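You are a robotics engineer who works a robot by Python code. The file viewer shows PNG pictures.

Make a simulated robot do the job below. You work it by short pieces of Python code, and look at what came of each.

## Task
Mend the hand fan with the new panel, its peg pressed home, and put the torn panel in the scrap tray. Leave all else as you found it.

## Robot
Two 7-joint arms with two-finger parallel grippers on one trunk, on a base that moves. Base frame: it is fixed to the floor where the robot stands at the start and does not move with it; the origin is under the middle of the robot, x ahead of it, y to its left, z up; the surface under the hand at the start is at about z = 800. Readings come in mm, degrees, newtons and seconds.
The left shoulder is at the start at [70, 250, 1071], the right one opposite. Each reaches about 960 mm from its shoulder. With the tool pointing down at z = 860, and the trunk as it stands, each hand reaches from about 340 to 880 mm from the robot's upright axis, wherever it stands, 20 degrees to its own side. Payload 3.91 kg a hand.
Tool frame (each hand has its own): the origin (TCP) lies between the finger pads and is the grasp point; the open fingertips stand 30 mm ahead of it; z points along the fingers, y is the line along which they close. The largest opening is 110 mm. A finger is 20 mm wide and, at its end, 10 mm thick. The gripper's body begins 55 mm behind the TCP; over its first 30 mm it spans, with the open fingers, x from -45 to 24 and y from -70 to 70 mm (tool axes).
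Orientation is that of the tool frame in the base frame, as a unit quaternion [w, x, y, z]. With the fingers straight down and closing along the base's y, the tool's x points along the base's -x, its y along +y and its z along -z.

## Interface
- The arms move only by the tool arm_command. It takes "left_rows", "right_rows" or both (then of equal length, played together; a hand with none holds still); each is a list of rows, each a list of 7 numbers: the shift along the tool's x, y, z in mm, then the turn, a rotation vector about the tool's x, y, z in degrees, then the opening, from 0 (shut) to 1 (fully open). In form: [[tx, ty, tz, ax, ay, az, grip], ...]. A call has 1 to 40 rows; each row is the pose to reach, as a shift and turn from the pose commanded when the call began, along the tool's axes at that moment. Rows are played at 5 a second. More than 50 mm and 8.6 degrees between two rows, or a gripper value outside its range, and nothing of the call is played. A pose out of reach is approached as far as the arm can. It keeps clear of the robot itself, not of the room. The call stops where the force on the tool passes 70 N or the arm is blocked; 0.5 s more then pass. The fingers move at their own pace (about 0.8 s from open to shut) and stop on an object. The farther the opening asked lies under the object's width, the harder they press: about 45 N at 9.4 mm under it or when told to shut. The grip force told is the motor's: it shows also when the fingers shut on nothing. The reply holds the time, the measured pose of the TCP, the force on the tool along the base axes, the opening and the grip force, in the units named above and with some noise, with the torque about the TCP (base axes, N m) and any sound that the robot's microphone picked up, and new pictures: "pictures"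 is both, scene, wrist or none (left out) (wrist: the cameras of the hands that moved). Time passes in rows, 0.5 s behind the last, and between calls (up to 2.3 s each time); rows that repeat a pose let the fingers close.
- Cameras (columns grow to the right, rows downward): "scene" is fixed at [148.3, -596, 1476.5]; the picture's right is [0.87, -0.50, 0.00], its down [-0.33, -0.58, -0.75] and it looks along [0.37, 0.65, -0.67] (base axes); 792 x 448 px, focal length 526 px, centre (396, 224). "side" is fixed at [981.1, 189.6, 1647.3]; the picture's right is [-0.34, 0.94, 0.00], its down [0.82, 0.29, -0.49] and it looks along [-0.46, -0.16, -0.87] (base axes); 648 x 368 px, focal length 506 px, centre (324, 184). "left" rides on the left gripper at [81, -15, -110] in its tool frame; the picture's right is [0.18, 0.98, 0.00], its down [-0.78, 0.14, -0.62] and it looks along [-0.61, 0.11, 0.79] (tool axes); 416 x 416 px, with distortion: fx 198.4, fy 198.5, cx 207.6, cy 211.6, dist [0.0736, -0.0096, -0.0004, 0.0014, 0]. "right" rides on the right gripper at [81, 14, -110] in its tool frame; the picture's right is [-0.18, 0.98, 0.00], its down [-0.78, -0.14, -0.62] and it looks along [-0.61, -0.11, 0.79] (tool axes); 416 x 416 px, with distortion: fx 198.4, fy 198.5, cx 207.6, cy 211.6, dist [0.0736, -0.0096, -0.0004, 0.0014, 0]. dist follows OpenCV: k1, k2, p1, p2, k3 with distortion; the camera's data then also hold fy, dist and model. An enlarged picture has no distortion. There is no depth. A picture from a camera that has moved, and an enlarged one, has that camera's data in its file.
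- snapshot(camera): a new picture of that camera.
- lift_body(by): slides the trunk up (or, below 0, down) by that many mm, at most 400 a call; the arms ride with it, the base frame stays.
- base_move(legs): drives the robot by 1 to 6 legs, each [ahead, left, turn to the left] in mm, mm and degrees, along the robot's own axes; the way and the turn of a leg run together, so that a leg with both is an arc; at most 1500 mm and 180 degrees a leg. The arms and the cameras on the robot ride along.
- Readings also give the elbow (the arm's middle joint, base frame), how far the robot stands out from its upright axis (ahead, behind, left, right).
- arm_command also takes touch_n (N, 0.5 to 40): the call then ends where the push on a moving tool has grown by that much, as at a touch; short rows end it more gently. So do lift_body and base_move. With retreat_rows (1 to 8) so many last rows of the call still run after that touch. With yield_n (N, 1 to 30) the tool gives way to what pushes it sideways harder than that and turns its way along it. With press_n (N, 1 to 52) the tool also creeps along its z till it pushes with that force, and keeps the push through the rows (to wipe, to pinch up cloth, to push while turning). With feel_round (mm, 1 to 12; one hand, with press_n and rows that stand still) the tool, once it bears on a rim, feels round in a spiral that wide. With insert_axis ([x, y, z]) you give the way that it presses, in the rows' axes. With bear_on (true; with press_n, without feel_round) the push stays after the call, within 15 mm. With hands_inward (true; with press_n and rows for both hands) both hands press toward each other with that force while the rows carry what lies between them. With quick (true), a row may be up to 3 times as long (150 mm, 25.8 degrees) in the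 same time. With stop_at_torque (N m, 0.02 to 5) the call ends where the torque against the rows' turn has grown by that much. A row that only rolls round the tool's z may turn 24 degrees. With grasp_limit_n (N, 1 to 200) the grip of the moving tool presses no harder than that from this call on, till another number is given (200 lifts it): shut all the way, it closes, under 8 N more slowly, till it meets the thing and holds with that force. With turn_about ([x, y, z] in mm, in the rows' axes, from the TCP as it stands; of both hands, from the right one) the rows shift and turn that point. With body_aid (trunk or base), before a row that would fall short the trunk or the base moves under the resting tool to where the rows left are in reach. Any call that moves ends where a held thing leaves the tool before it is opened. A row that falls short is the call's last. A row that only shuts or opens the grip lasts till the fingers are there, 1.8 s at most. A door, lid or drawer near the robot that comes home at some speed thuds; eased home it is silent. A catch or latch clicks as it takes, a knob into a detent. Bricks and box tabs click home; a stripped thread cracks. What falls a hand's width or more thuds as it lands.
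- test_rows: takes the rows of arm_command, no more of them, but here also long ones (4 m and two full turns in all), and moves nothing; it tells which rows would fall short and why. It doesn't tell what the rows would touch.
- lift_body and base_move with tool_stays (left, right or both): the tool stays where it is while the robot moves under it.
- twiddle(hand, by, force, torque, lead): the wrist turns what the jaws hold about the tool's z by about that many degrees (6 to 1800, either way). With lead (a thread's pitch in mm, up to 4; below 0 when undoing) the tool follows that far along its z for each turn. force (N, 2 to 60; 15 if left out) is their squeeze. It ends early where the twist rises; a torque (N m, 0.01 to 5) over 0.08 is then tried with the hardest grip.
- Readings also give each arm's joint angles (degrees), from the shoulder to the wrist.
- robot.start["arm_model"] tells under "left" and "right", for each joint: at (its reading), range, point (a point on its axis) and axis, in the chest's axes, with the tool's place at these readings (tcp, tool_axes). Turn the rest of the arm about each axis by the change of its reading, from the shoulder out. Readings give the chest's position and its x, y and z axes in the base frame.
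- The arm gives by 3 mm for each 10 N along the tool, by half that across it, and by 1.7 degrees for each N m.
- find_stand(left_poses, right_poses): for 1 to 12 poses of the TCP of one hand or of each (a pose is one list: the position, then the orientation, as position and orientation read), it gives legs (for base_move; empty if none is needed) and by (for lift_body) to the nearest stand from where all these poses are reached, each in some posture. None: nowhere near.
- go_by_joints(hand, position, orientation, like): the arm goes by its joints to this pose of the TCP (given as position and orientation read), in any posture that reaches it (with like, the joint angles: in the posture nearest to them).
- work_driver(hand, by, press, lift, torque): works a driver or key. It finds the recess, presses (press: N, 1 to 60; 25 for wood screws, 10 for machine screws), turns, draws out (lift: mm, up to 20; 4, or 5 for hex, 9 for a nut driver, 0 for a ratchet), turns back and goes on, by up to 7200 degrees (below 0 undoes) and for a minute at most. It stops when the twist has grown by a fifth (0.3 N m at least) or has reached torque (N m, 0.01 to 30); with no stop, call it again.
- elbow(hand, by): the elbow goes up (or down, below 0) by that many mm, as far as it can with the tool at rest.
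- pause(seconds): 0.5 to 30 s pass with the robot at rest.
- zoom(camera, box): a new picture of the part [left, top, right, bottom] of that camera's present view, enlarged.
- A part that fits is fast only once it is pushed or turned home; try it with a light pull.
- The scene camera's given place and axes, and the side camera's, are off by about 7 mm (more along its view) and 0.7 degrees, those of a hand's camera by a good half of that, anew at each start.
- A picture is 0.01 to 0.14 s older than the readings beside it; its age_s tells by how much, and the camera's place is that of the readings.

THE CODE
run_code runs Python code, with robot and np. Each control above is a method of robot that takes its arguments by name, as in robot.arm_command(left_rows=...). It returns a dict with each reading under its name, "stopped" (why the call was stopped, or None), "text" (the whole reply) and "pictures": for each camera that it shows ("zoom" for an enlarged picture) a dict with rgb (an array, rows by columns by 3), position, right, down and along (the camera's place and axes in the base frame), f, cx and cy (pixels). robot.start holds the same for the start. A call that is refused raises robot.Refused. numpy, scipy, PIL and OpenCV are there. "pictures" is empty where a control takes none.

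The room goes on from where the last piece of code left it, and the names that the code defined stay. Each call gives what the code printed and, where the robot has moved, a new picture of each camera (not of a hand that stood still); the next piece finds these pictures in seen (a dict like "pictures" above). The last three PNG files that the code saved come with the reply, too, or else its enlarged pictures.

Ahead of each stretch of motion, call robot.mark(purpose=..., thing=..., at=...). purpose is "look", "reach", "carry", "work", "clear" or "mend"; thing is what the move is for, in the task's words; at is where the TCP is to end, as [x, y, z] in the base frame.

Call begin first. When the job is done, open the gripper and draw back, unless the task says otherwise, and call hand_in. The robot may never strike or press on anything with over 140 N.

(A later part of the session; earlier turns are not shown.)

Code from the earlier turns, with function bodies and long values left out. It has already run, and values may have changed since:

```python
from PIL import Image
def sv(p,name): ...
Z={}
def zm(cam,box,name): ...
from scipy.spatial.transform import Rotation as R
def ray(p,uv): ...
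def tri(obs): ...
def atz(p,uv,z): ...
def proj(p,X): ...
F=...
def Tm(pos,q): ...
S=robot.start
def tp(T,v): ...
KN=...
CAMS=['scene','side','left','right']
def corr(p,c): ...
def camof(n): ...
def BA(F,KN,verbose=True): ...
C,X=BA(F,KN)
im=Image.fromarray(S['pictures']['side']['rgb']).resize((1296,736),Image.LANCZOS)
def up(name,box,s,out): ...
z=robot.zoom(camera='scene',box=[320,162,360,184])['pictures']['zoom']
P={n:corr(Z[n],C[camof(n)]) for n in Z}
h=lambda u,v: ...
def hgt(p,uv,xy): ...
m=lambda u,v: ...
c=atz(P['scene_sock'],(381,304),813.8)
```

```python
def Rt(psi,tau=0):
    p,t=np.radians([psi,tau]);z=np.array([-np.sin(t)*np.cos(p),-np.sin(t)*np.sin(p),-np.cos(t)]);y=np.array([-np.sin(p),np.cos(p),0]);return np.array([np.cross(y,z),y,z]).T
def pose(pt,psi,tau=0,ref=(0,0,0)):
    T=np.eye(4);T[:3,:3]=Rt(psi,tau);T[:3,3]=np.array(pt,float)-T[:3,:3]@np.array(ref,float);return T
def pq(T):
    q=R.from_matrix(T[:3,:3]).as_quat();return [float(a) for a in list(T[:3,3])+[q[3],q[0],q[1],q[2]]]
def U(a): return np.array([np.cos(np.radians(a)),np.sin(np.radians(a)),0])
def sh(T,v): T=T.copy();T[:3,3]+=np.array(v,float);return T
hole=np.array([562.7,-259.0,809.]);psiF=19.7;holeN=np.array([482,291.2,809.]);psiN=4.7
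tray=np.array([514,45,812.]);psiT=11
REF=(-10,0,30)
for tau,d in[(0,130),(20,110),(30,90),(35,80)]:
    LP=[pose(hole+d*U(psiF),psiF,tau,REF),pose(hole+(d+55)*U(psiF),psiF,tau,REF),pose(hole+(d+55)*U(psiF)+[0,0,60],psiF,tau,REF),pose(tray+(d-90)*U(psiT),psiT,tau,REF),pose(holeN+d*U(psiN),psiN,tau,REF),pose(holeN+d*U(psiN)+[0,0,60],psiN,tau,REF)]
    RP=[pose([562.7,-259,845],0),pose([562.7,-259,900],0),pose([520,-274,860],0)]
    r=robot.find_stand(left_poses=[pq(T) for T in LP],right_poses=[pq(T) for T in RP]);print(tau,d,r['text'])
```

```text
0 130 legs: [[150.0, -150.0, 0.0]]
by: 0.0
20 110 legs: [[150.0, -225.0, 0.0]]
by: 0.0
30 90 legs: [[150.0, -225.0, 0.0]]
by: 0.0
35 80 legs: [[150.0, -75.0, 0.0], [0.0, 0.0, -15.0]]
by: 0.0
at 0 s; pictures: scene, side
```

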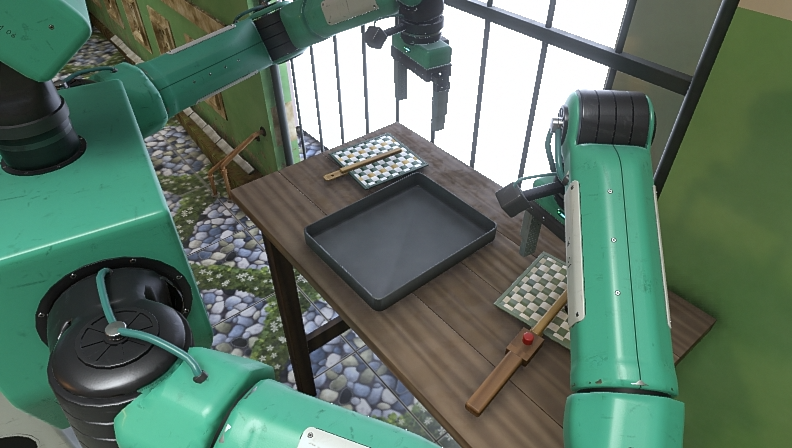

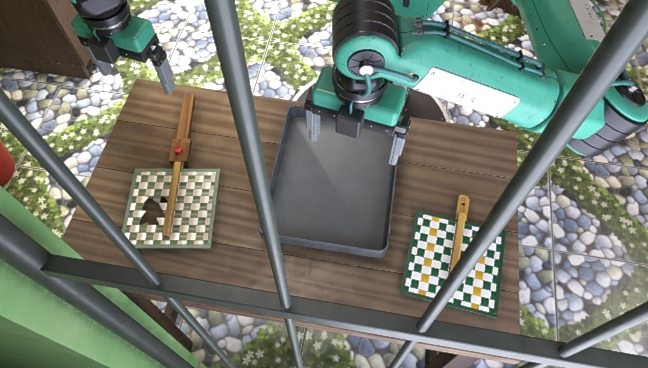

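```python
AM=S['arm_model']
def rod(a,t):
    K=np.array([[0,-a[2],a[1]],[a[2],0,-a[0]],[-a[1],a[0],0]]);return np.eye(3)+np.sin(t)*K+(1-np.cos(t))*K@K
AMn={h:{k:np.array(v,float) for k,v in AM[h].items()} for h in AM}
def fk(h,q):
    m=AMn[h];Rm=np.eye(3);t=np.zeros(3);pts=[];axs=[]
    for i in range(7):
        a=m['axis'][i]/np.linalg.norm(m['axis'][i]);p=m['point'][i];pts.append(Rm@p+t);axs.append(Rm@a)
        Ri=rod(a,np.radians(q[i]-m['at'][i]));t=t+Rm@(p-Ri@p);Rm=Rm@Ri
    T=np.eye(4);T[:3,:3]=Rm@m['tool_axes'].T;T[:3,3]=Rm@m['tcp']+t;return T,np.array(pts),np.array(axs)
def chest(x,y,th,dz=0):
    T=np.eye(4);T[:3,:3]=R.from_euler('z',th,degrees=True).as_matrix();T[:3,3]=[x,y,1070.3+dz];T[:3,3]+=T[:3,:3]@[6,0,0];return T
def ik(h,Tc,Tg,q0,it=60):
    G=np.linalg.inv(Tc)@Tg;q=np.array(q0,float);rg=AMn[h]['range']
    for k in range(it):
        T,pts,axs=fk(h,q);e=np.r_[(G[:3,3]-T[:3,3])/300,R.from_matrix(G[:3,:3]@T[:3,:3].T).as_rotvec()]
        J=np.vstack([np.cross(axs,T[:3,3]-pts).T/300,axs.T]);Ji=J.T@np.linalg.inv(J@J.T+1e-4*np.eye(6))
        g=np.radians(np.clip(rg[:,0]+25-q,0,None)-np.clip(q-rg[:,1]+25,0,None))*(.4 if k<it-8 else 0)
        dq=np.degrees(Ji@e+(np.eye(7)-Ji@J)@g);dq*=min(1,12/np.abs(dq).max());q=np.clip(q+dq,rg[:,0],rg[:,1])
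    return q,np.linalg.norm(e)*300,np.minimum(q-rg[:,0],rg[:,1]-q).min(),tp(Tc,pts[3])
tau,d=30,90
LP=[pose(hole+d*U(psiF),psiF,tau,REF),pose(hole+(d+50)*U(psiF),psiF,tau,REF),pose(tray+(d-80)*U(psiT),psiT,tau,REF),pose(holeN+d*U(psiN)+[0,0,50],psiN,tau,REF),pose(holeN+d*U(psiN),psiN,tau,REF)]
RP=[pose([562.7,-259,900],0),pose([562.7,-259,845],0)]
for st in[(60,-200,0,0),(80,-200,0,100),(80,-200,0,200),(60,-100,-20,0),(60,-100,-20,100),(60,-100,-20,200),(90,-250,0,150)]:
    print(st);Tc=chest(*st)
    for h_,PP in(('left',LP),('right',RP)):
        q=AMn[h_]['at']
        for T in PP:
            q,e,mg,el=ik(h_,Tc,T,q);print('  ',h_,q.round(0),round(e,1),round(mg),el.round(0))
for uv in[(121,80),(212,340)]:
    o,dd=ray(P['scene_0'],uv)
    for y in(60,100,140): print(uv,o+dd*(y-o[1])/dd[1])
```

```text
(60, -200, 0, 0)
   left [ 86.  11. -95.  68. 118. -91.  76.] 0.0 24 [ 528.  104. 1046.]
   left [  91.    7. -105.   56.  127.  -91.   65.] 0.0 24 [ 531.   78. 1074.]
   left [  98.   50. -111.  106.  118.  -89.   62.] 0.0 26 [ 400.  346. 1103.]
   left [ 113.   62. -127.   84.  114. -104.   22.] 0.0 11 [ 323.  395. 1142.]
   left [ 107.   61. -125.   83.  112.  -99.   21.] 0.0 16 [ 332.  394. 1120.]
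   right [ 93.  29. -90. 111. -87.  90. -98.] 0.0 25 [ 492. -623. 1089.]
   right [ 88.  28. -94. 110. -93.  86. -98.] 0.0 29 [ 493. -622. 1060.]
(80, -200, 0, 100)
   left [ 73.  11. -87.  68. 104. -90.  76.] 0.0 25 [ 531.  105. 1054.]
   left [ 77.   8. -93.  56. 109. -90.  67.] 0.0 25 [ 540.   86. 1079.]
   left [ 76.  52. -97. 105. 104. -88.  63.] 0.0 27 [ 408.  352. 1105.]
   left [ 101.   63. -124.   86.  109.  -95.   22.] 0.0 20 [ 344.  401. 1197.]
   left [  94.   62. -122.   83.  108.  -90.   21.] 0.0 25 [ 356.  395. 1175.]
   right [  77.   29.  -88.  113. -102.   90.  -96.] 0.0 25 [ 503. -625. 1094.]
   right [  73.   28.  -92.  110. -107.   86.  -97.] 0.0 29 [ 497. -622. 1066.]
(80, -200, 0, 200)
   left [ 61.   7. -81.  58.  91. -90.  69.] 0.0 25 [ 503.   78. 1081.]
   left [ 65.   3. -84.  44.  95. -90.  59.] 0.0 25 [ 516.   51. 1104.]
   left [ 58.  48. -87.  97.  92. -88.  59.] 0.0 27 [ 394.  333. 1123.]
   left [  76.   62. -103.   79.   99.  -92.   21.] 0.0 23 [ 351.  394. 1216.]
   left [  71.   59. -104.   74.   99.  -87.   19.] 0.0 28 [ 364.  382. 1195.]
   right [  61.   28.  -84.  108. -116.   90. -102.] 0.0 25 [ 471. -618. 1099.]
   right [  57.   27.  -87.  103. -121.   85. -103.] 0.0 30 [ 461. -613. 1076.]
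(60, -100, -20, 0)
   left [ 78.  28. -82.  80. 110. -90.  91.] 0.0 25 [ 606.  150. 1002.]
   left [ 83.  28. -88.  72. 114. -90.  83.] 0.0 25 [ 610.  145. 1028.]
   left [ 80.  70. -89. 121. 113. -89.  80.] 0.0 23 [ 482.  407. 1045.]
   left [  73.   93.  -76.  105.  109. -110.   40.] 0.0 5 [ 350.  488. 1075.]
   left [  63.   92.  -74.  104.  106. -103.   38.] 0.0 12 [ 355.  486. 1074.]
   right [  92.   16.  -90.   99.  -87.   90. -117.] 0.0 25 [ 376. -579. 1089.]
   right [  88.   16.  -94.   99.  -92.   86. -117.] 0.0 29 [ 377. -578. 1060.]
(60, -100, -20, 100)
   left [ 65.  25. -75.  75.  98. -90.  87.] 0.0 25 [ 584.  140. 1022.]
   left [ 69.  25. -79.  66. 102. -90.  79.] 0.0 25 [ 593.  133. 1045.]
   left [ 59.  67. -80. 116. 101. -85.  76.] 0.0 28 [ 478.  399. 1084.]
   left [ 59.  90. -77. 103. 104. -97.  36.] 0.0 18 [ 365.  482. 1166.]
   left [ 56.  88. -81. 100. 102. -91.  34.] 0.0 24 [ 378.  476. 1154.]
   right [  78.   16.  -88.   98. -101.   90. -118.] 0.0 25 [ 370. -575. 1094.]
   right [  74.   16.  -91.   96. -105.   86. -119.] 0.0 29 [ 365. -571. 1066.]
(60, -100, -20, 200)
   left [ 58.  22. -75.  66.  92. -85.  79.] 0.0 30 [ 563.  121. 1076.]
   left [ 60.  20. -74.  56.  93. -88.  71.] 0.0 27 [ 569.  108. 1086.]
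   left [ 45.  62. -75. 107.  92. -81.  71.] 0.0 34 [ 471.  382. 1128.]
   left [ 44.  84. -73.  96. 100. -86.  33.] 0.0 29 [ 390.  468. 1232.]
   left [ 41.  80. -75.  92.  98. -82.  31.] 0.0 33 [ 404.  458. 1209.]
   right [  64.   15.  -85.   93. -115.   89. -123.] 0.0 26 [ 346. -559. 1105.]
   right [  61.   14.  -88.   88. -118.   84. -125.] 0.0 31 [ 338. -550. 1081.]
(90, -250, 0, 150)
   left [ 66.  16. -84.  71.  98. -90.  73.] 0.0 25 [ 519.   94. 1066.]
   left [ 70.  14. -89.  60. 102. -90.  64.] 0.0 25 [ 532.   75. 1089.]
   left [ 66.  56. -92. 103.  98. -88.  56.] 0.0 27 [ 381.  321. 1125.]
   left [  89.   66. -115.   79.  103.  -94.   15.] 0.0 21 [ 340.  359. 1210.]
   left [  84.   63. -116.   75.  104.  -88.   14.] 0.0 27 [ 356.  350. 1192.]
   right [  70.   21.  -89.  108. -109.   90.  -94.] 0.0 25 [ 520. -627. 1096.]
   right [  66.   21.  -92.  105. -114.   86.  -95.] 0.0 29 [ 511. -624. 1070.]
(121, 80) [ 148.98   60.   1203.63]
(121, 80) [ 148.87  100.   1187.01]
(121, 80) [ 148.77  140.   1170.39]
(212, 340) [142.21  60.   718.41]
(212, 340) [141.69 100.   671.98]
(212, 340) [141.18 140.   625.55]
at 0 s; pictures: none, as the robot has not moved
```

```python
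print('cabinet',atz(P['side_0'],(88,76),0),atz(P['side_0'],(0,66),0))
print('can',atz(P['right_0'],(82,163),150),atz(P['right_0'],(115,122),150),atz(P['right_0'],(115,122),0),'red',atz(P['right_0'],(10,110),0))
robot.zoom(camera='side',box=[0,0,200,120]);robot.zoom(camera='right',box=[0,0,200,220]);
```

```text
cabinet [  -46.7  -1237.17     0.  ] [   33.65 -1622.25     0.  ]
can [ 784.92 -990.6   150.  ] [ 629.1 -737.8  150. ] [ 654.01 -806.9     0.  ] red [  530.77 -1278.55     0.  ]
at 0 s; pictures: 032_zoom.png, 033_zoom.png
```

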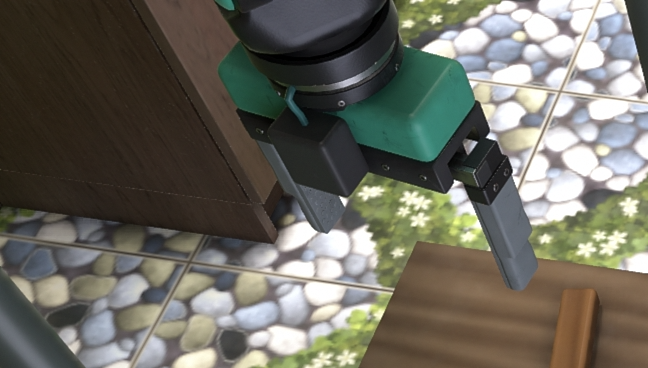

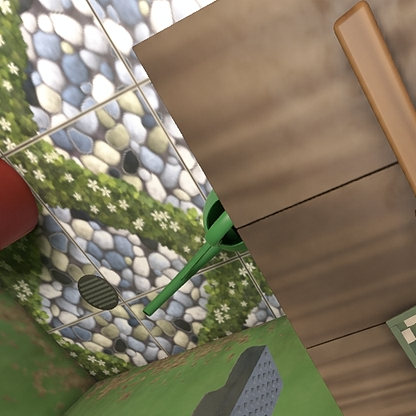

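```python
robot.mark(purpose='reach',thing='torn panel',at=[644,-107,1060])
r=robot.base_move(legs=[[70,-200,0]],tool_stays='right');print(r['text']);last=r
```

```text
time: 5.0
left_position: [644.4, -107.6, 1060.0]
left_orientation: [-0.001, -0.002, 1.0, 0.001]
left_contact_force: [0.3, 0.2, 0.5]
left_moment: [0.0, 0.01, 0.0]
left_opening: 110.1
left_grasp_force: 0.1
left_joint angles: [92.1, 25.0, -65.3, 94.2, 93.9, -115.3, 70.5]
left_elbow: [507.1, 198.7, 1091.8]
right_position: [545.0, -296.9, 1020.3]
right_orientation: [-0.001, 0.0, 1.0, 0.0]
right_contact_force: [0.1, 0.2, 0.8]
right_moment: [0.0, -0.02, 0.0]
right_opening: 110.2
right_grasp_force: 0.0
right_joint angles: [86.9, 29.3, -63.4, 114.5, -81.8, 113.8, -93.8]
right_elbow: [496.8, -632.8, 1059.4]
trunk travel left (down, up): [-506.0, 434.0]
robot x, y, heading: [70.0, -203.7, 0.2]
stands out: [626.0, 290.0, 484.0, 510.0]
chest position: [75.7, -203.8, 1069.8]
chest axes: [[1.0, 0.0025, -0.0043], [-0.0025, 1.0, -0.0001], [0.0043, 0.0001, 1.0]]
at 5 s; pictures: scene, left, side
```

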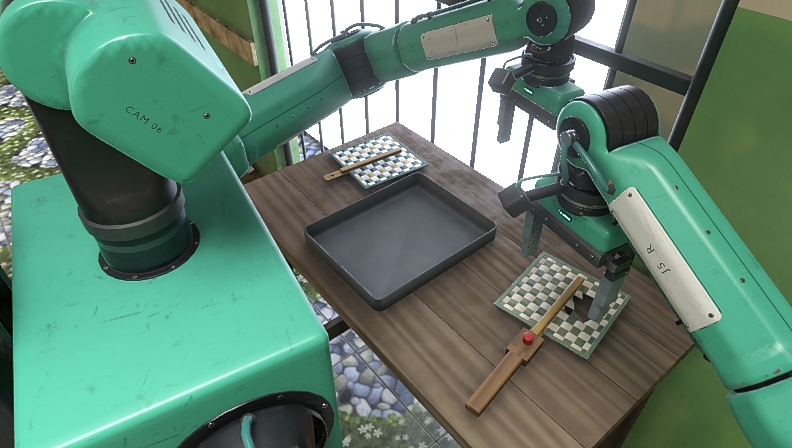

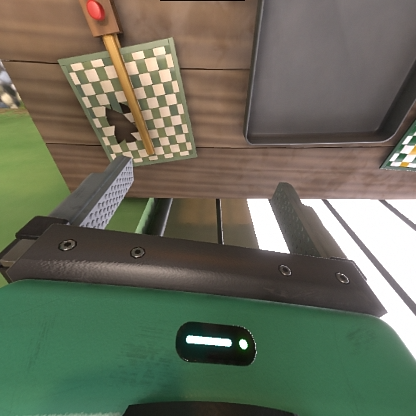

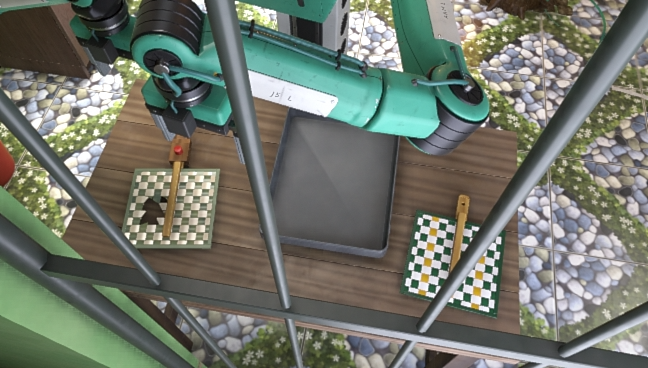

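```python
def cur(h,r=None):
    r=r or last;return Tm(r[h+'_position'],r[h+'_orientation'])
def row(Tb,T,g):
    D=np.linalg.inv(Tb)@T;return [float(a) for a in list(D[:3,3])+list(np.degrees(R.from_matrix(D[:3,:3]).as_rotvec()))+[g]]
def interp(A,B,s):
    T=np.eye(4);T[:3,3]=A[:3,3]*(1-s)+B[:3,3]*s;T[:3,:3]=A[:3,:3]@R.from_rotvec(s*R.from_matrix(A[:3,:3].T@B[:3,:3]).as_rotvec()).as_matrix();return T
def bez(Ts,s):
    Ts=list(Ts)
    while len(Ts)>1: Ts=[interp(a,b,s) for a,b in zip(Ts,Ts[1:])]
    return Ts[0]
def ease(s): return .5*s+.5*(3*s*s-2*s**3)
def path(Ts,n): return [bez(Ts,ease(i/n)) for i in range(1,n+1)]
def rows(Tb,Ts,g0,g1=None):
    g1=g0 if g1 is None else g1;n=len(Ts)
    return [row(Tb,T,g0+(g1-g0)*min(1,(i+1)/(0.7*n))) for i,T in enumerate(Ts)]
for tau,d in[(0,130),(20,110),(25,100),(30,90),(30,80),(35,80),(35,70)]:
    TL=pose(hole+d*U(psiF),psiF,tau,REF);TR=pose([562.7,-259,845.5],0)
    L=path([cur('left'),sh(TL,[10,0,100]),TL],12);Rr=path([cur('right'),sh(TR,[0,0,60]),TR],12)
    print(tau,d,robot.test_rows(left_rows=rows(cur('left'),L,1,.3),right_rows=rows(cur('right'),Rr,1,.3))['text'])
zm('left',[60,0,150,75],'left_sock1');zm('scene',[490,245,640,365],'scene_old1');
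```

```text
0 130 left hand would fall short: row 6, 7 (row 6: the arm would meet the other arm; short by 20.0 mm and 2.0 degrees; another posture of the arm reaches the last pose; with body_aid the robot looks for a place from which the rows are in reach)
right hand would fall short: row 6, 7 (row 6: the arm would meet the other arm; short by 10.0 mm and 0.0 degrees; another posture of the arm reaches the last pose; with body_aid the robot looks for a place from which the rows are in reach)
20 110 every row is in reach
25 100 every row is in reach
30 90 every row is in reach
30 80 every row is in reach
35 80 every row is in reach
35 70 every row is in reach
at 5 s; pictures: scene, side, left_sock1.png, scene_old1.png
```

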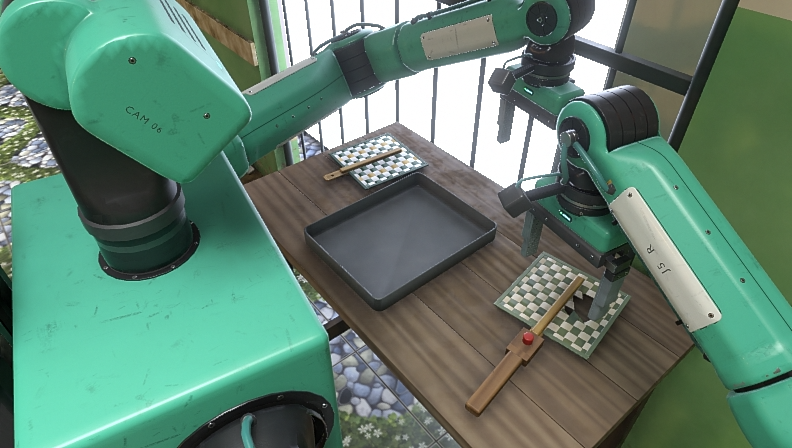

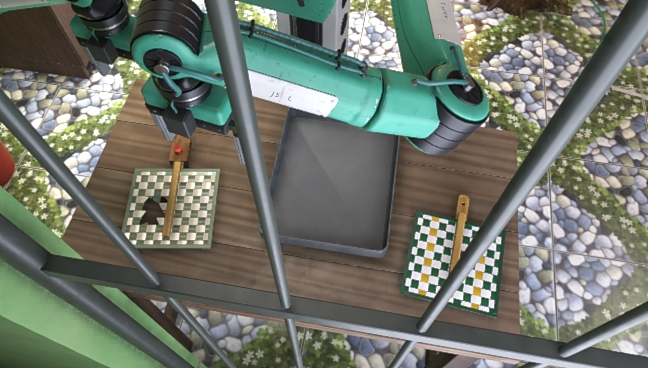

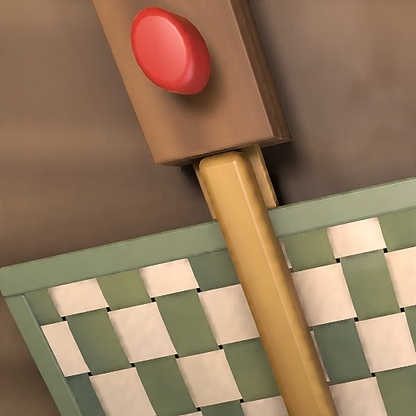

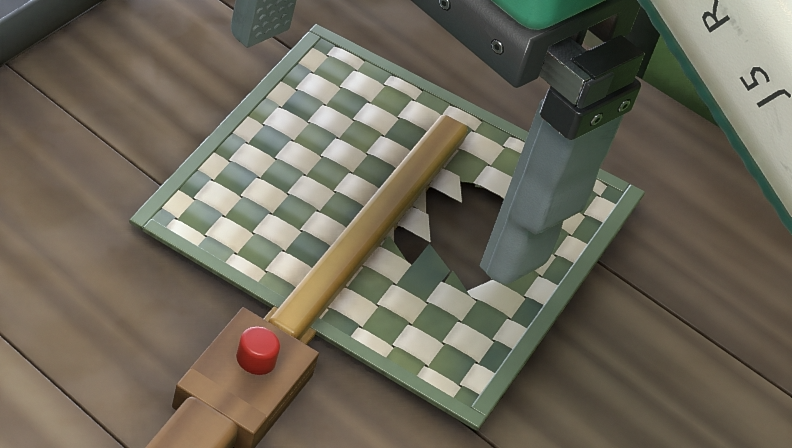

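```python
F['peg']['left_sock1']=(165.5,48);F['p-']['left_sock1']=(155,164);F['p+']['left_sock1']=(275,138);F['oldc-']['left_sock1']=(0,267)
F['oldc-']['scene_old1']=(480,425);F['oldf-']['scene_old1']=(644,191);F['oldf+']['scene_old1']=(315,24);F.pop('oldribend')
C,X=BA(F,KN,False);print(C);[print(k,v) for k,v in X.items()]
def show(r):
    for h in('left','right'):
        if h+'_position' in r: print(h,r[h+'_position'],r[h+'_orientation'],'F',r[h+'_contact_force'],'M',r[h+'_moment'],'open',r[h+'_opening'],r[h+'_grasp_force'],r[h+'_joint angles'])
    print('stopped',r['stopped'],[ (k,r[k]) for k in r if k not in S])
def act(**kw):
    global last
    r=robot.arm_command(**kw);last={**last,**r};show(r);return r
tau,d=30,90
TL=pose(hole+d*U(psiF)+[0,0,22],psiF,tau,REF);TR=pose([562.7,-259,868],0)
L=path([cur('left'),sh(TL,[20,10,90]),TL],11);Rr=path([cur('right'),sh(TR,[0,0,50]),TR],9)+[TR]*2
lr=rows(cur('left'),L,1,.3);rr=rows(cur('right'),Rr,1,.33)
t=robot.test_rows(left_rows=lr,right_rows=rr)['text'];print(t)
if 'every row' in t:
    robot.mark(purpose='reach',thing='peg and torn panel',at=list(TR[:3,3]))
    act(left_rows=lr,right_rows=rr);CL,CR=TL,TR
    print(pq(TL),pq(TR))
    zm('right',[140,110,270,240],'right_2');zm('left',[120,0,330,240],'left_2');zm('scene',[490,270,600,370],'scene_2')
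```

```text
{'scene': array([-0.02, -1.45,  6.55,  0.92, -0.74, -0.41]), 'side': array([ 1.33, -7.3 ,  0.58,  0.18,  0.07, -0.19]), 'left': array([ 1.39,  0.39,  6.72, -0.31, -0.51, -0.24]), 'right': array([-5.25,  2.43,  3.84,  0.59,  0.26, -0.16])}
peg [ 562.41 -259.03  826.36]
h- [ 538.72 -286.3   814.32]
h+ [ 526.95 -253.07  814.29]
p- [ 587.07 -269.33  814.94]
p+ [ 575.34 -235.81  814.39]
oldc+ [ 567.29 -170.29  807.78]
oldc- [ 622.29 -324.35  807.74]
oldf+ [ 721.62 -114.38  808.09]
hend [ 426.85 -307.19  813.68]
hole [482.3  290.71 809.22]
tang- [469.27 279.79 808.72]
tang+ [467.57 299.16 809.08]
newc- [523.53 211.52 808.63]
newc+ [509.89 374.71 808.84]
newf- [686.13 224.94 808.86]
newf+ [672.87 388.25 809.92]
oldf- [ 777.12 -269.28  807.83]
every row is in reach
left [652.2, -226.5, 863.2] [-0.253, -0.165, 0.952, -0.044] F [1.1, 0.6, 0.6] M [0.02, 0.0, 0.02] open 32.8 0.1 [84.3, 12.5, -87.0, 72.5, 113.4, -95.0, 80.7]
right [561.7, -258.4, 868.4] [-0.001, 0.0, 1.0, 0.0] F [0.1, 0.7, -0.5] M [-0.01, 0.02, 0.03] open 36.3 0.0 [83.5, 28.1, -84.2, 112.9, -94.4, 94.8, -95.5]
stopped None [("left joints allow a turn about the tool's z of", [250.0, -110.0]), ("right joints allow a turn about the tool's z of", [270.0, -70.0])]
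[653.4010331180441, -226.52432843847308, 861.9807621135332, -0.25500379031771203, -0.16524031760620658, 0.951687101588342, -0.04427600965964528] [562.7, -259.0, 868.0, -0.0, -0.0, 1.0, 0.0]
at 8 s; pictures: scene, right, left, side, right_2.png, left_2.png, scene_2.png
```

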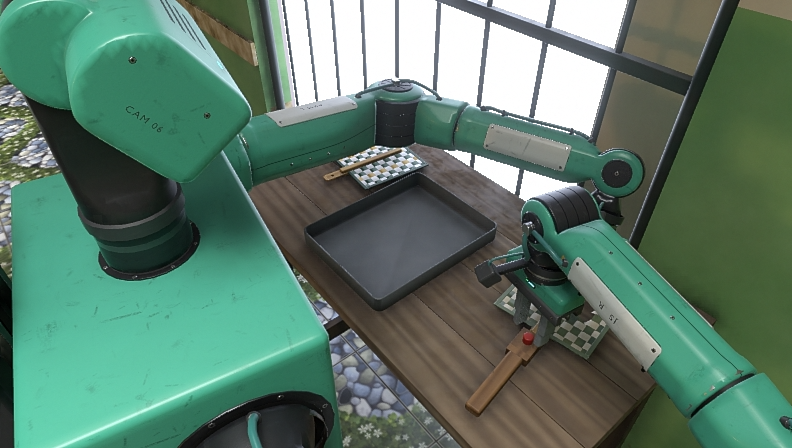

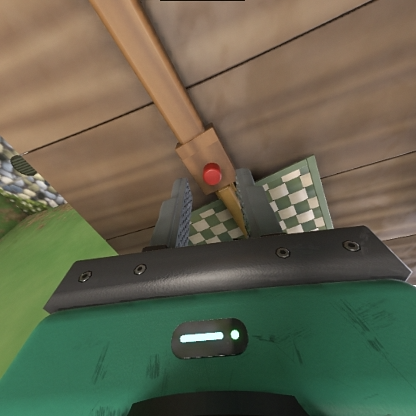

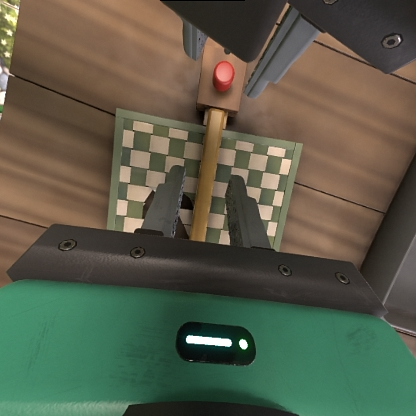

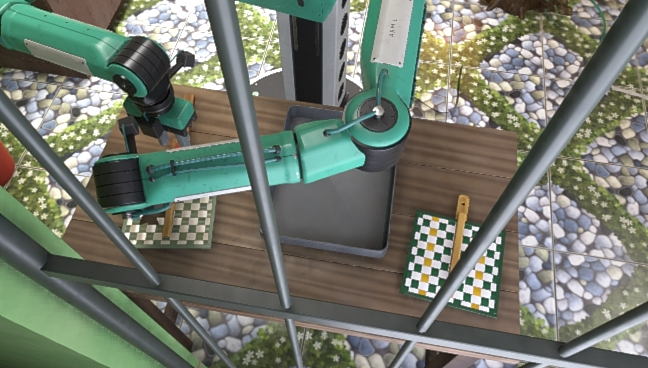

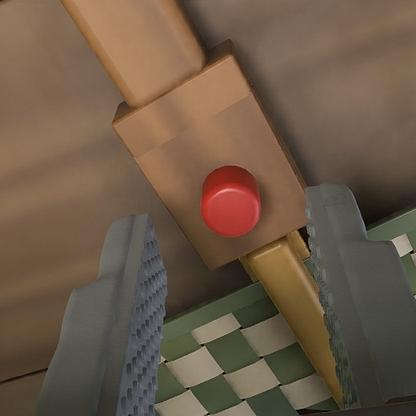

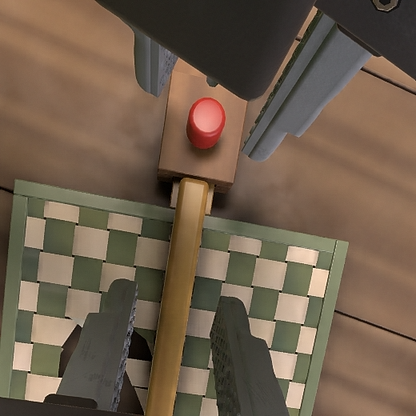

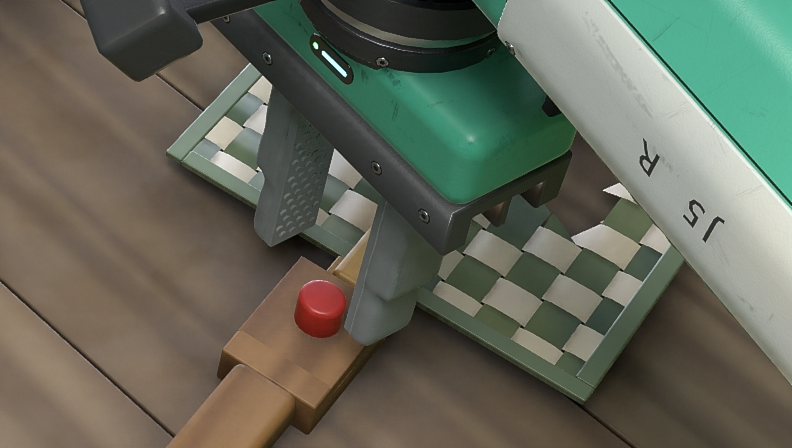

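```python
F['peg'].update(right_2=(230,211),left_2=(207,115));F['h-']['right_2']=(113,124);F['h+']['right_2']=(232,54);F['p-'].update(right_2=(211,270),left_2=(157,173));F['p+']['left_2']=(234,184)
F['oldc-']['left_2']=(14,179);F['oldc+']['left_2']=(348,241)
a,b=cur('right'),cur('left')
KN+=[('right_2',(148,214),tp(a,(10,-18.15,30))),('right_2',(305,187),tp(a,(10,18.15,30))),('left_2',(137,282),tp(b,(10,-16.4,30))),('left_2',(220,296),tp(b,(10,16.4,30))),
('scene_2',(271,247),tp(a,(10,18.15,30))),('scene_2',(315,224),tp(a,(-10,18.15,30))),('left_2',(243,150),tp(a,(-10,18.15,30))),('left_2',(159,97),tp(a,(-10,-18.15,30)))]
C,X=BA(F,KN)
```

```text
{'scene': array([-0.55, -3.58,  5.06,  0.78, -0.74, -0.25]), 'side': array([ 0.06, -6.89, -0.  ,  0.2 ,  0.16, -0.16]), 'left': array([ 2.2 ,  0.75,  6.97, -0.18, -0.61, -0.21]), 'right': array([-4.84,  2.95,  4.14,  0.84,  0.15, -0.21])} 65.03929700927442
peg [ 561.74 -259.23  825.73] [0.35 0.31 0.62] [array([-0.3, -0.2]), array([1.2, 0.2]), array([ 0.8, -1.4]), array([-1.7,  0.1]), array([ 0.7, -0.3]), array([0.8, 1.6])]
h- [ 537.95 -286.41  813.53] [0.42 0.36 0.81] [array([-0.1,  0.2]), array([-1.4, -0. ]), array([-0.8,  0.4]), array([0.1, 0.5])]
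h+ [ 526.16 -253.03  813.48] [0.41 0.35 0.86] [array([-0.4,  0.7]), array([ 0.3, -0.3]), array([ 0.3, -1.7]), array([-0.4,  0.8])]
p- [ 586.61 -269.37  813.66] [0.39 0.33 0.69] [array([-0.8,  0.1]), array([0.2, 0.3]), array([-0.3,  0.7]), array([2.8, 0.3]), array([-0.8,  0.4]), array([ 1. , -4.2])]
p+ [ 574.7  -235.81  813.57] [0.38 0.36 0.71] [array([-2.5, -0.4]), array([ 1. , -0.5]), array([ 0. , -0.7]), array([ 2.1, -0.7]), array([-0.7,  0.1])]
oldc+ [ 566.5  -170.49  807.2 ] [0.43 0.43 0.69] [array([ 0.8, -0.4]), array([0.6, 0.4]), array([ 0.3, -0.3]), array([-0.5, -0.2]), array([0.1, 1.2])]
oldc- [ 621.78 -325.08  807.05] [0.49 0.55 0.93] [array([ 1.8, -0.1]), array([0.4, 0.9]), array([-6.1,  4. ]), array([-2.6,  1.8]), array([1.9, 0.2])]
oldf+ [ 721.26 -114.71  807.07] [0.79 0.69 1.1 ] [array([-0.3,  1.3]), array([-0.8, -0.1]), array([-0.8, -0.3]), array([-0.1, -0.2])]
hend [ 425.91 -307.16  813.1 ] [1.65 1.89 3.99] [array([ 1.7, -0.2]), array([-0.5, -0. ]), array([ 0.8, -0.1])]
hole [482.1  291.31 808.71] [0.71 0.92 1.18] [array([ 0.1, -0.5]), array([0.5, 0.5]), array([0.6, 0.3])]
tang- [469.04 280.41 808.24] [0.7  0.89 1.16] [array([ 0.4, -0.2]), array([0.5, 0.2]), array([ 0.1, -0.1])]
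tang+ [467.37 299.8  808.6 ] [0.73 0.95 1.19] [array([-0.1,  0.4]), array([-0. , -0.3]), array([-0.1, -0.4])]
newc- [523.26 212.   808.02] [0.77 0.99 1.3 ] [array([-0.6, -0.2]), array([-0.4,  0.1]), array([0.2, 0.6])]
newc+ [509.84 375.37 808.18] [0.93 1.48 1.6 ] [array([ 0. , -0.6]), array([0.7, 0.8]), array([1.2, 0.6])]
newf- [686.12 225.16 807.76] [0.92 1.01 1.38] [array([-0.4,  0.4]), array([-0.5, -0.2]), array([-0.4,  0.1])]
newf+ [673.08 388.75 808.74] [1.08 1.44 1.73] [array([-0.2,  1. ]), array([-1. , -1.6]), array([-3. , -1.9])]
oldf- [ 776.56 -270.    806.85] [1.05 0.78 1.28] [array([-0. , -0.1]), array([0.6, 2. ]), array([-0.3,  0.6])]
right_f- [-0.15 -0.41]
right_f- [3.01 3.71]
right_f+ [-4.89 -0.47]
right_f+ [-4.4  14.43]
left_f- [-3.53 -4.48]
left_f- [-2.99 -0.03]
left_f+ [-3.43 -3.76]
left_f+ [-7.63  1.47]
scene_rf [ 2.23 -0.83]
scene_rf [ 4.68 -2.77]
scene_lf [-5.05 -0.46]
scene_lf [-0.3  -1.38]
side_lf [2.39 0.25]
side_lf [-1.62 -1.96]
side_rf [0.96 1.72]
side_rf [ 1.59 -1.77]
right_2 [ 6.14 -5.14]
right_2 [-1.06 -2.11]
left_2 [ 7.49 -1.17]
left_2 [ 3.91 -1.74]
scene_2 [-2.92 -0.68]
scene_2 [-0.62 -0.72]
left_2 [-1.31  0.22]
left_2 [2.49 1.5 ]
at 8 s; pictures: none, as the robot has not moved
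```

```python
hole=np.array([561.8,-259.3,808.3]);psiF=19.6
TL=pose(hole+d*U(psiF),psiF,tau,REF);TR=pose([561.8,-259.3,845.3],0)
robot.mark(purpose='reach',thing='peg and torn panel',at=list(TR[:3,3]))
r=act(left_rows=rows(cur('left'),path([cur('left'),TL],5),.3,.22),right_rows=rows(cur('right'),path([cur('right'),TR],5),.33,.24),touch_n=5)
print(TL[:3,3],TR[:3,3])
zm('right',[150,140,260,240],'right_3');zm('left',[150,0,300,210],'left_3');zm('scene',[495,300,565,370],'scene_3');
```

```text
left [653.6, -228.2, 840.4] [-0.255, -0.165, 0.952, -0.044] F [0.1, -0.7, 2.1] M [-0.01, -0.01, -0.02] open 25.0 0.6 [82.5, 12.2, -87.6, 71.6, 112.0, -94.1, 79.5]
right [561.7, -259.3, 847.1] [-0.002, 0.0, 1.0, 0.0] F [0.7, -0.3, -0.5] M [0.02, -0.03, -0.03] open 27.8 0.0 [81.6, 28.4, -85.6, 112.7, -96.7, 93.2, -96.1]
stopped None [("left joints allow a turn about the tool's z of", [250.0, -110.0]), ("right joints allow a turn about the tool's z of", [270.0, -70.0])]
[ 652.56 -226.98  839.28] [ 561.8 -259.3  845.3]
at 10 s; pictures: scene, right, left, side, right_3.png, left_3.png, scene_3.png
```

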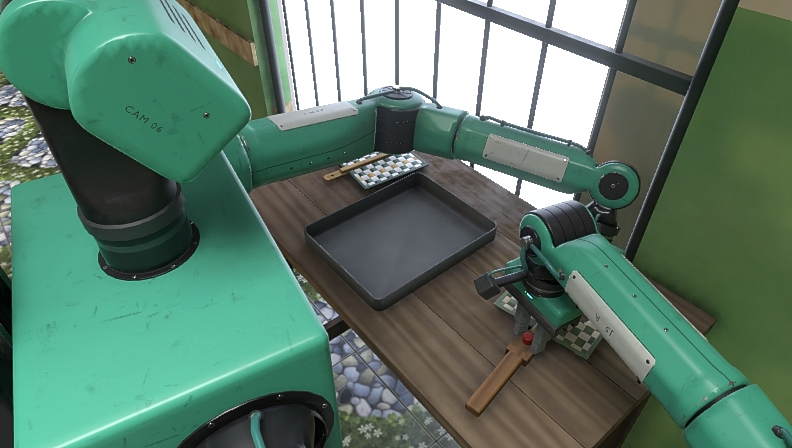

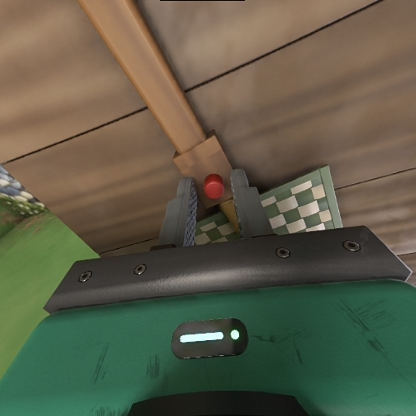

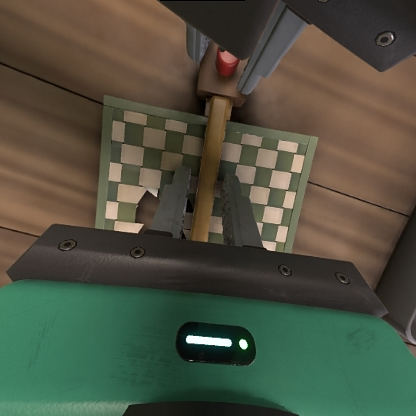

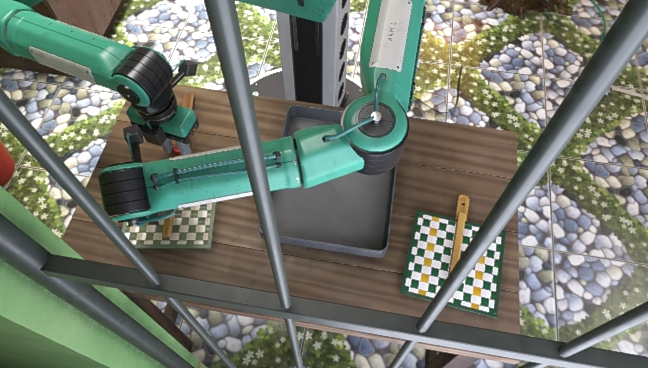

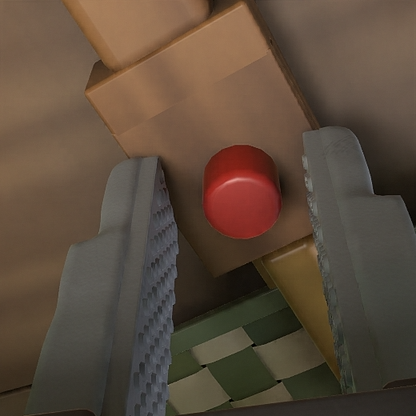

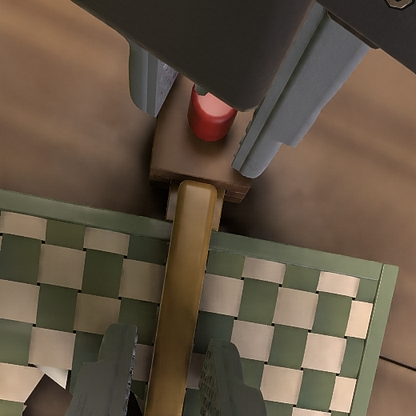

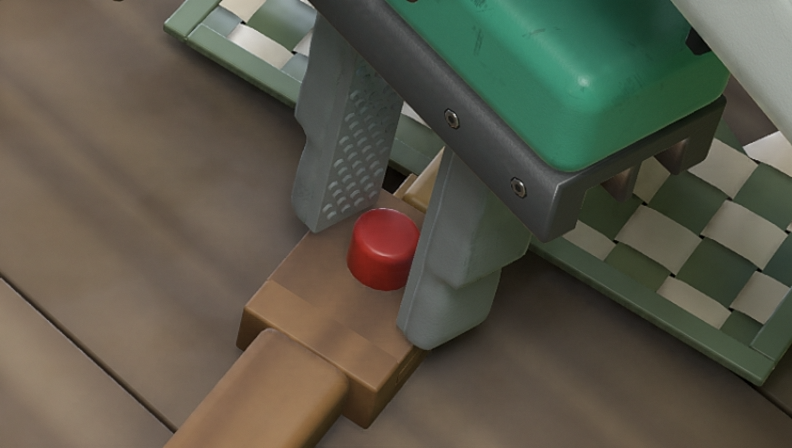

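```python
def rel(h,vs,g,Tb=None):
    Tb=cur(h) if Tb is None else Tb
    gs=g if isinstance(g,(list,tuple)) else [g]*len(vs)
    return [row(Tb,sh(Tb,v),gg) for v,gg in zip(vs,gs)]
u=U(psiF);v=U(psiF+90);ez=np.array([0,0,1.])
dl=1.1*v-0.8*ez;dr=-1.6*ez
r=act(left_rows=rel('left',[dl]*4,[.2,.13,0,0]),right_rows=rel('right',[dr]*4,[.22,.16,0,0]))
zm('right',[150,140,260,240],'right_4');zm('left',[150,0,300,210],'left_4');zm('scene',[495,300,565,370],'scene_4');
```

```text
left [653.0, -226.4, 840.8] [-0.255, -0.165, 0.952, -0.044] F [-1.1, 0.7, 5.9] M [0.0, -0.03, -0.01] open 12.7 45.1 [82.4, 12.3, -87.5, 71.7, 112.0, -94.0, 79.4]
right [561.5, -259.1, 846.7] [0.0, 0.0, 1.0, 0.0] F [0.5, -0.9, 4.0] M [0.01, 0.04, 0.0] open 14.2 44.5 [81.5, 28.3, -85.7, 112.7, -97.0, 93.2, -96.0]
stopped None [('left_mean force', [0.89, -0.64, 4.93]), ('right_mean force', [0.15, -0.61, 4.16]), ("left joints allow a turn about the tool's z of", [250.0, -110.0]), ("right joints allow a turn about the tool's z of", [270.0, -70.0])]
at 11 s; pictures: scene, right, left, side, right_4.png, left_4.png, scene_4.png
```

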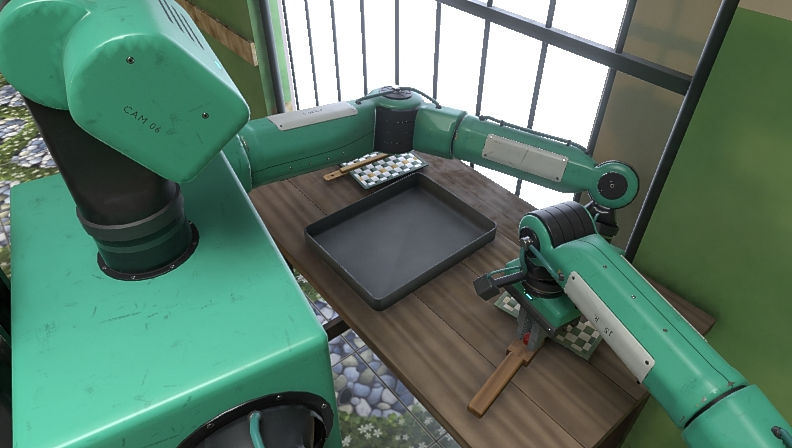

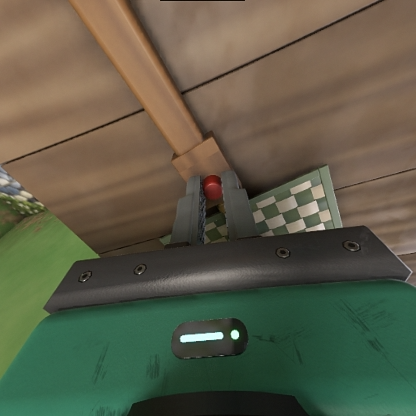

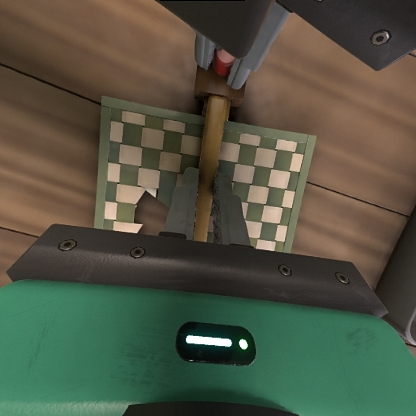

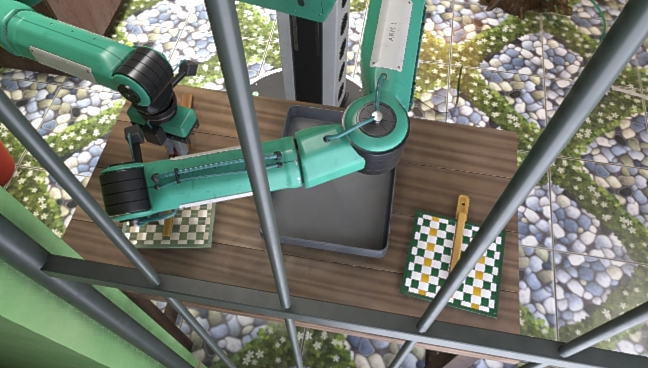

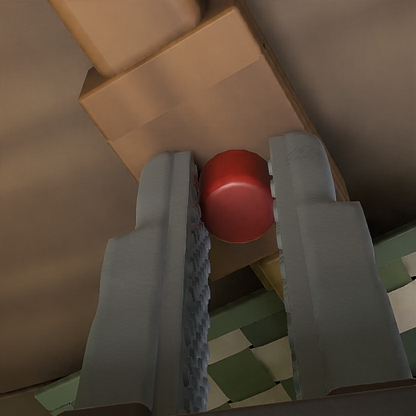

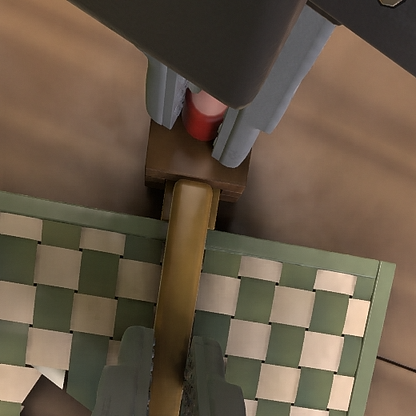

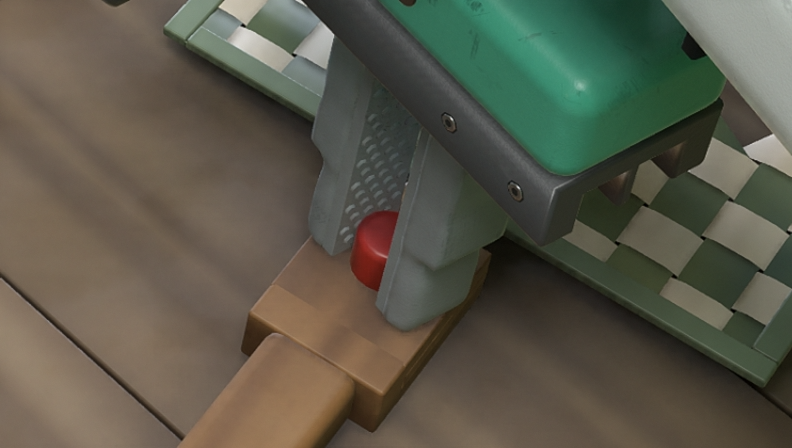

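```python
GR=cur('right');GL=cur('left')
robot.mark(purpose='work',thing='peg',at=[561.5,-259.1,868])
r=act(left_rows=rel('left',[-1.5*ez]+[-3*ez]*5,0),right_rows=rel('right',[k*ez for k in(.5,1.5,3,5,7,9)],0))
zm('left',[150,0,300,210],'left_5');zm('scene',[495,300,565,370],'scene_5');
```

```text
left [653.1, -226.5, 839.9] [-0.257, -0.165, 0.951, -0.045] F [-1.6, 1.0, 12.4] M [-0.01, 0.18, 0.04] open 12.7 45.0 [82.3, 12.2, -87.5, 71.3, 112.1, -94.2, 79.2]
right [562.2, -259.3, 854.1] [0.0, 0.0, 1.0, 0.0] F [0.6, -0.6, -3.3] M [-0.01, -0.06, -0.03] open 14.2 45.2 [82.2, 28.3, -85.1, 112.8, -96.2, 93.7, -95.9]
stopped None [("left joints allow a turn about the tool's z of", [250.0, -120.0]), ("right joints allow a turn about the tool's z of", [270.0, -70.0])]
at 12 s; pictures: scene, right, side, left_5.png, scene_5.png
```

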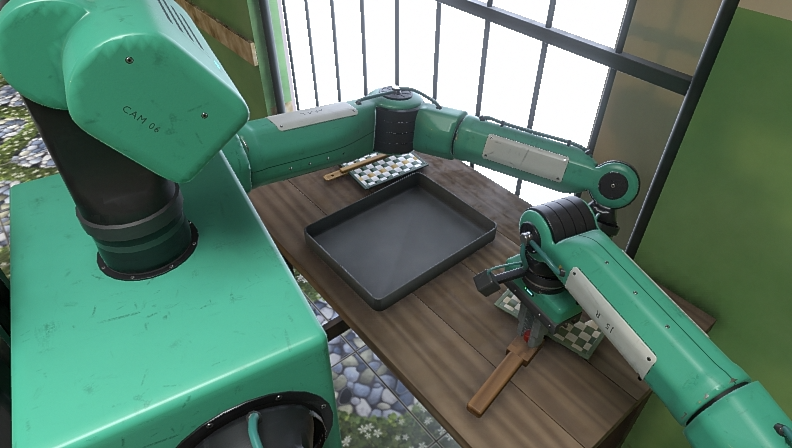

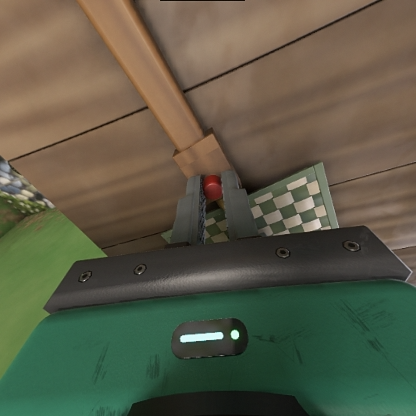

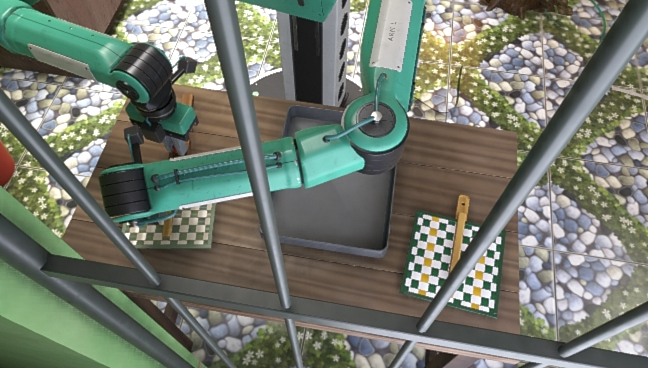

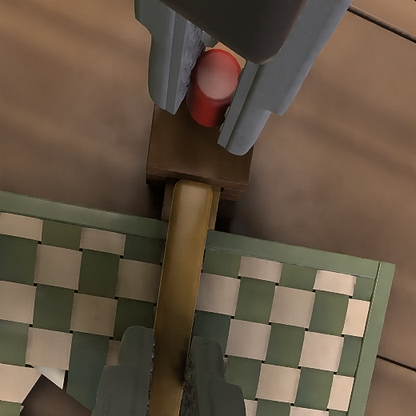

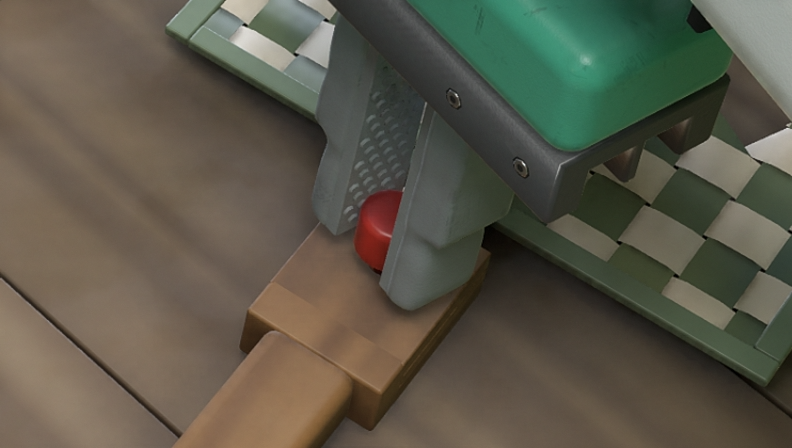

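```python
r=act(right_rows=rel('right',[[-.2,0,3],[-.4,0,6.5],[-.4,0,11],[-.4,0,15]],0))
zm('left',[170,0,290,130],'left_6');zm('scene',[495,300,565,370],'scene_6');zm('right',[150,115,260,225],'right_6');
```

```text
left [653.3, -226.6, 839.9] [-0.257, -0.165, 0.951, -0.045] F [-1.6, 0.7, 12.7] M [0.04, 0.08, 0.03] open 12.7 44.8 [82.3, 12.2, -87.5, 71.2, 112.1, -94.2, 79.1]
right [561.3, -259.7, 868.4] [0.0, 0.0, 1.0, 0.0] F [0.5, -0.6, -0.4] M [-0.06, 0.02, 0.0] open 14.2 45.0 [83.3, 28.3, -84.1, 113.0, -94.5, 94.8, -95.7]
stopped None [("right joints allow a turn about the tool's z of", [270.0, -70.0]), ('heard', 'pop')]
at 13 s; pictures: scene, right, side, left_6.png, scene_6.png, right_6.png
```

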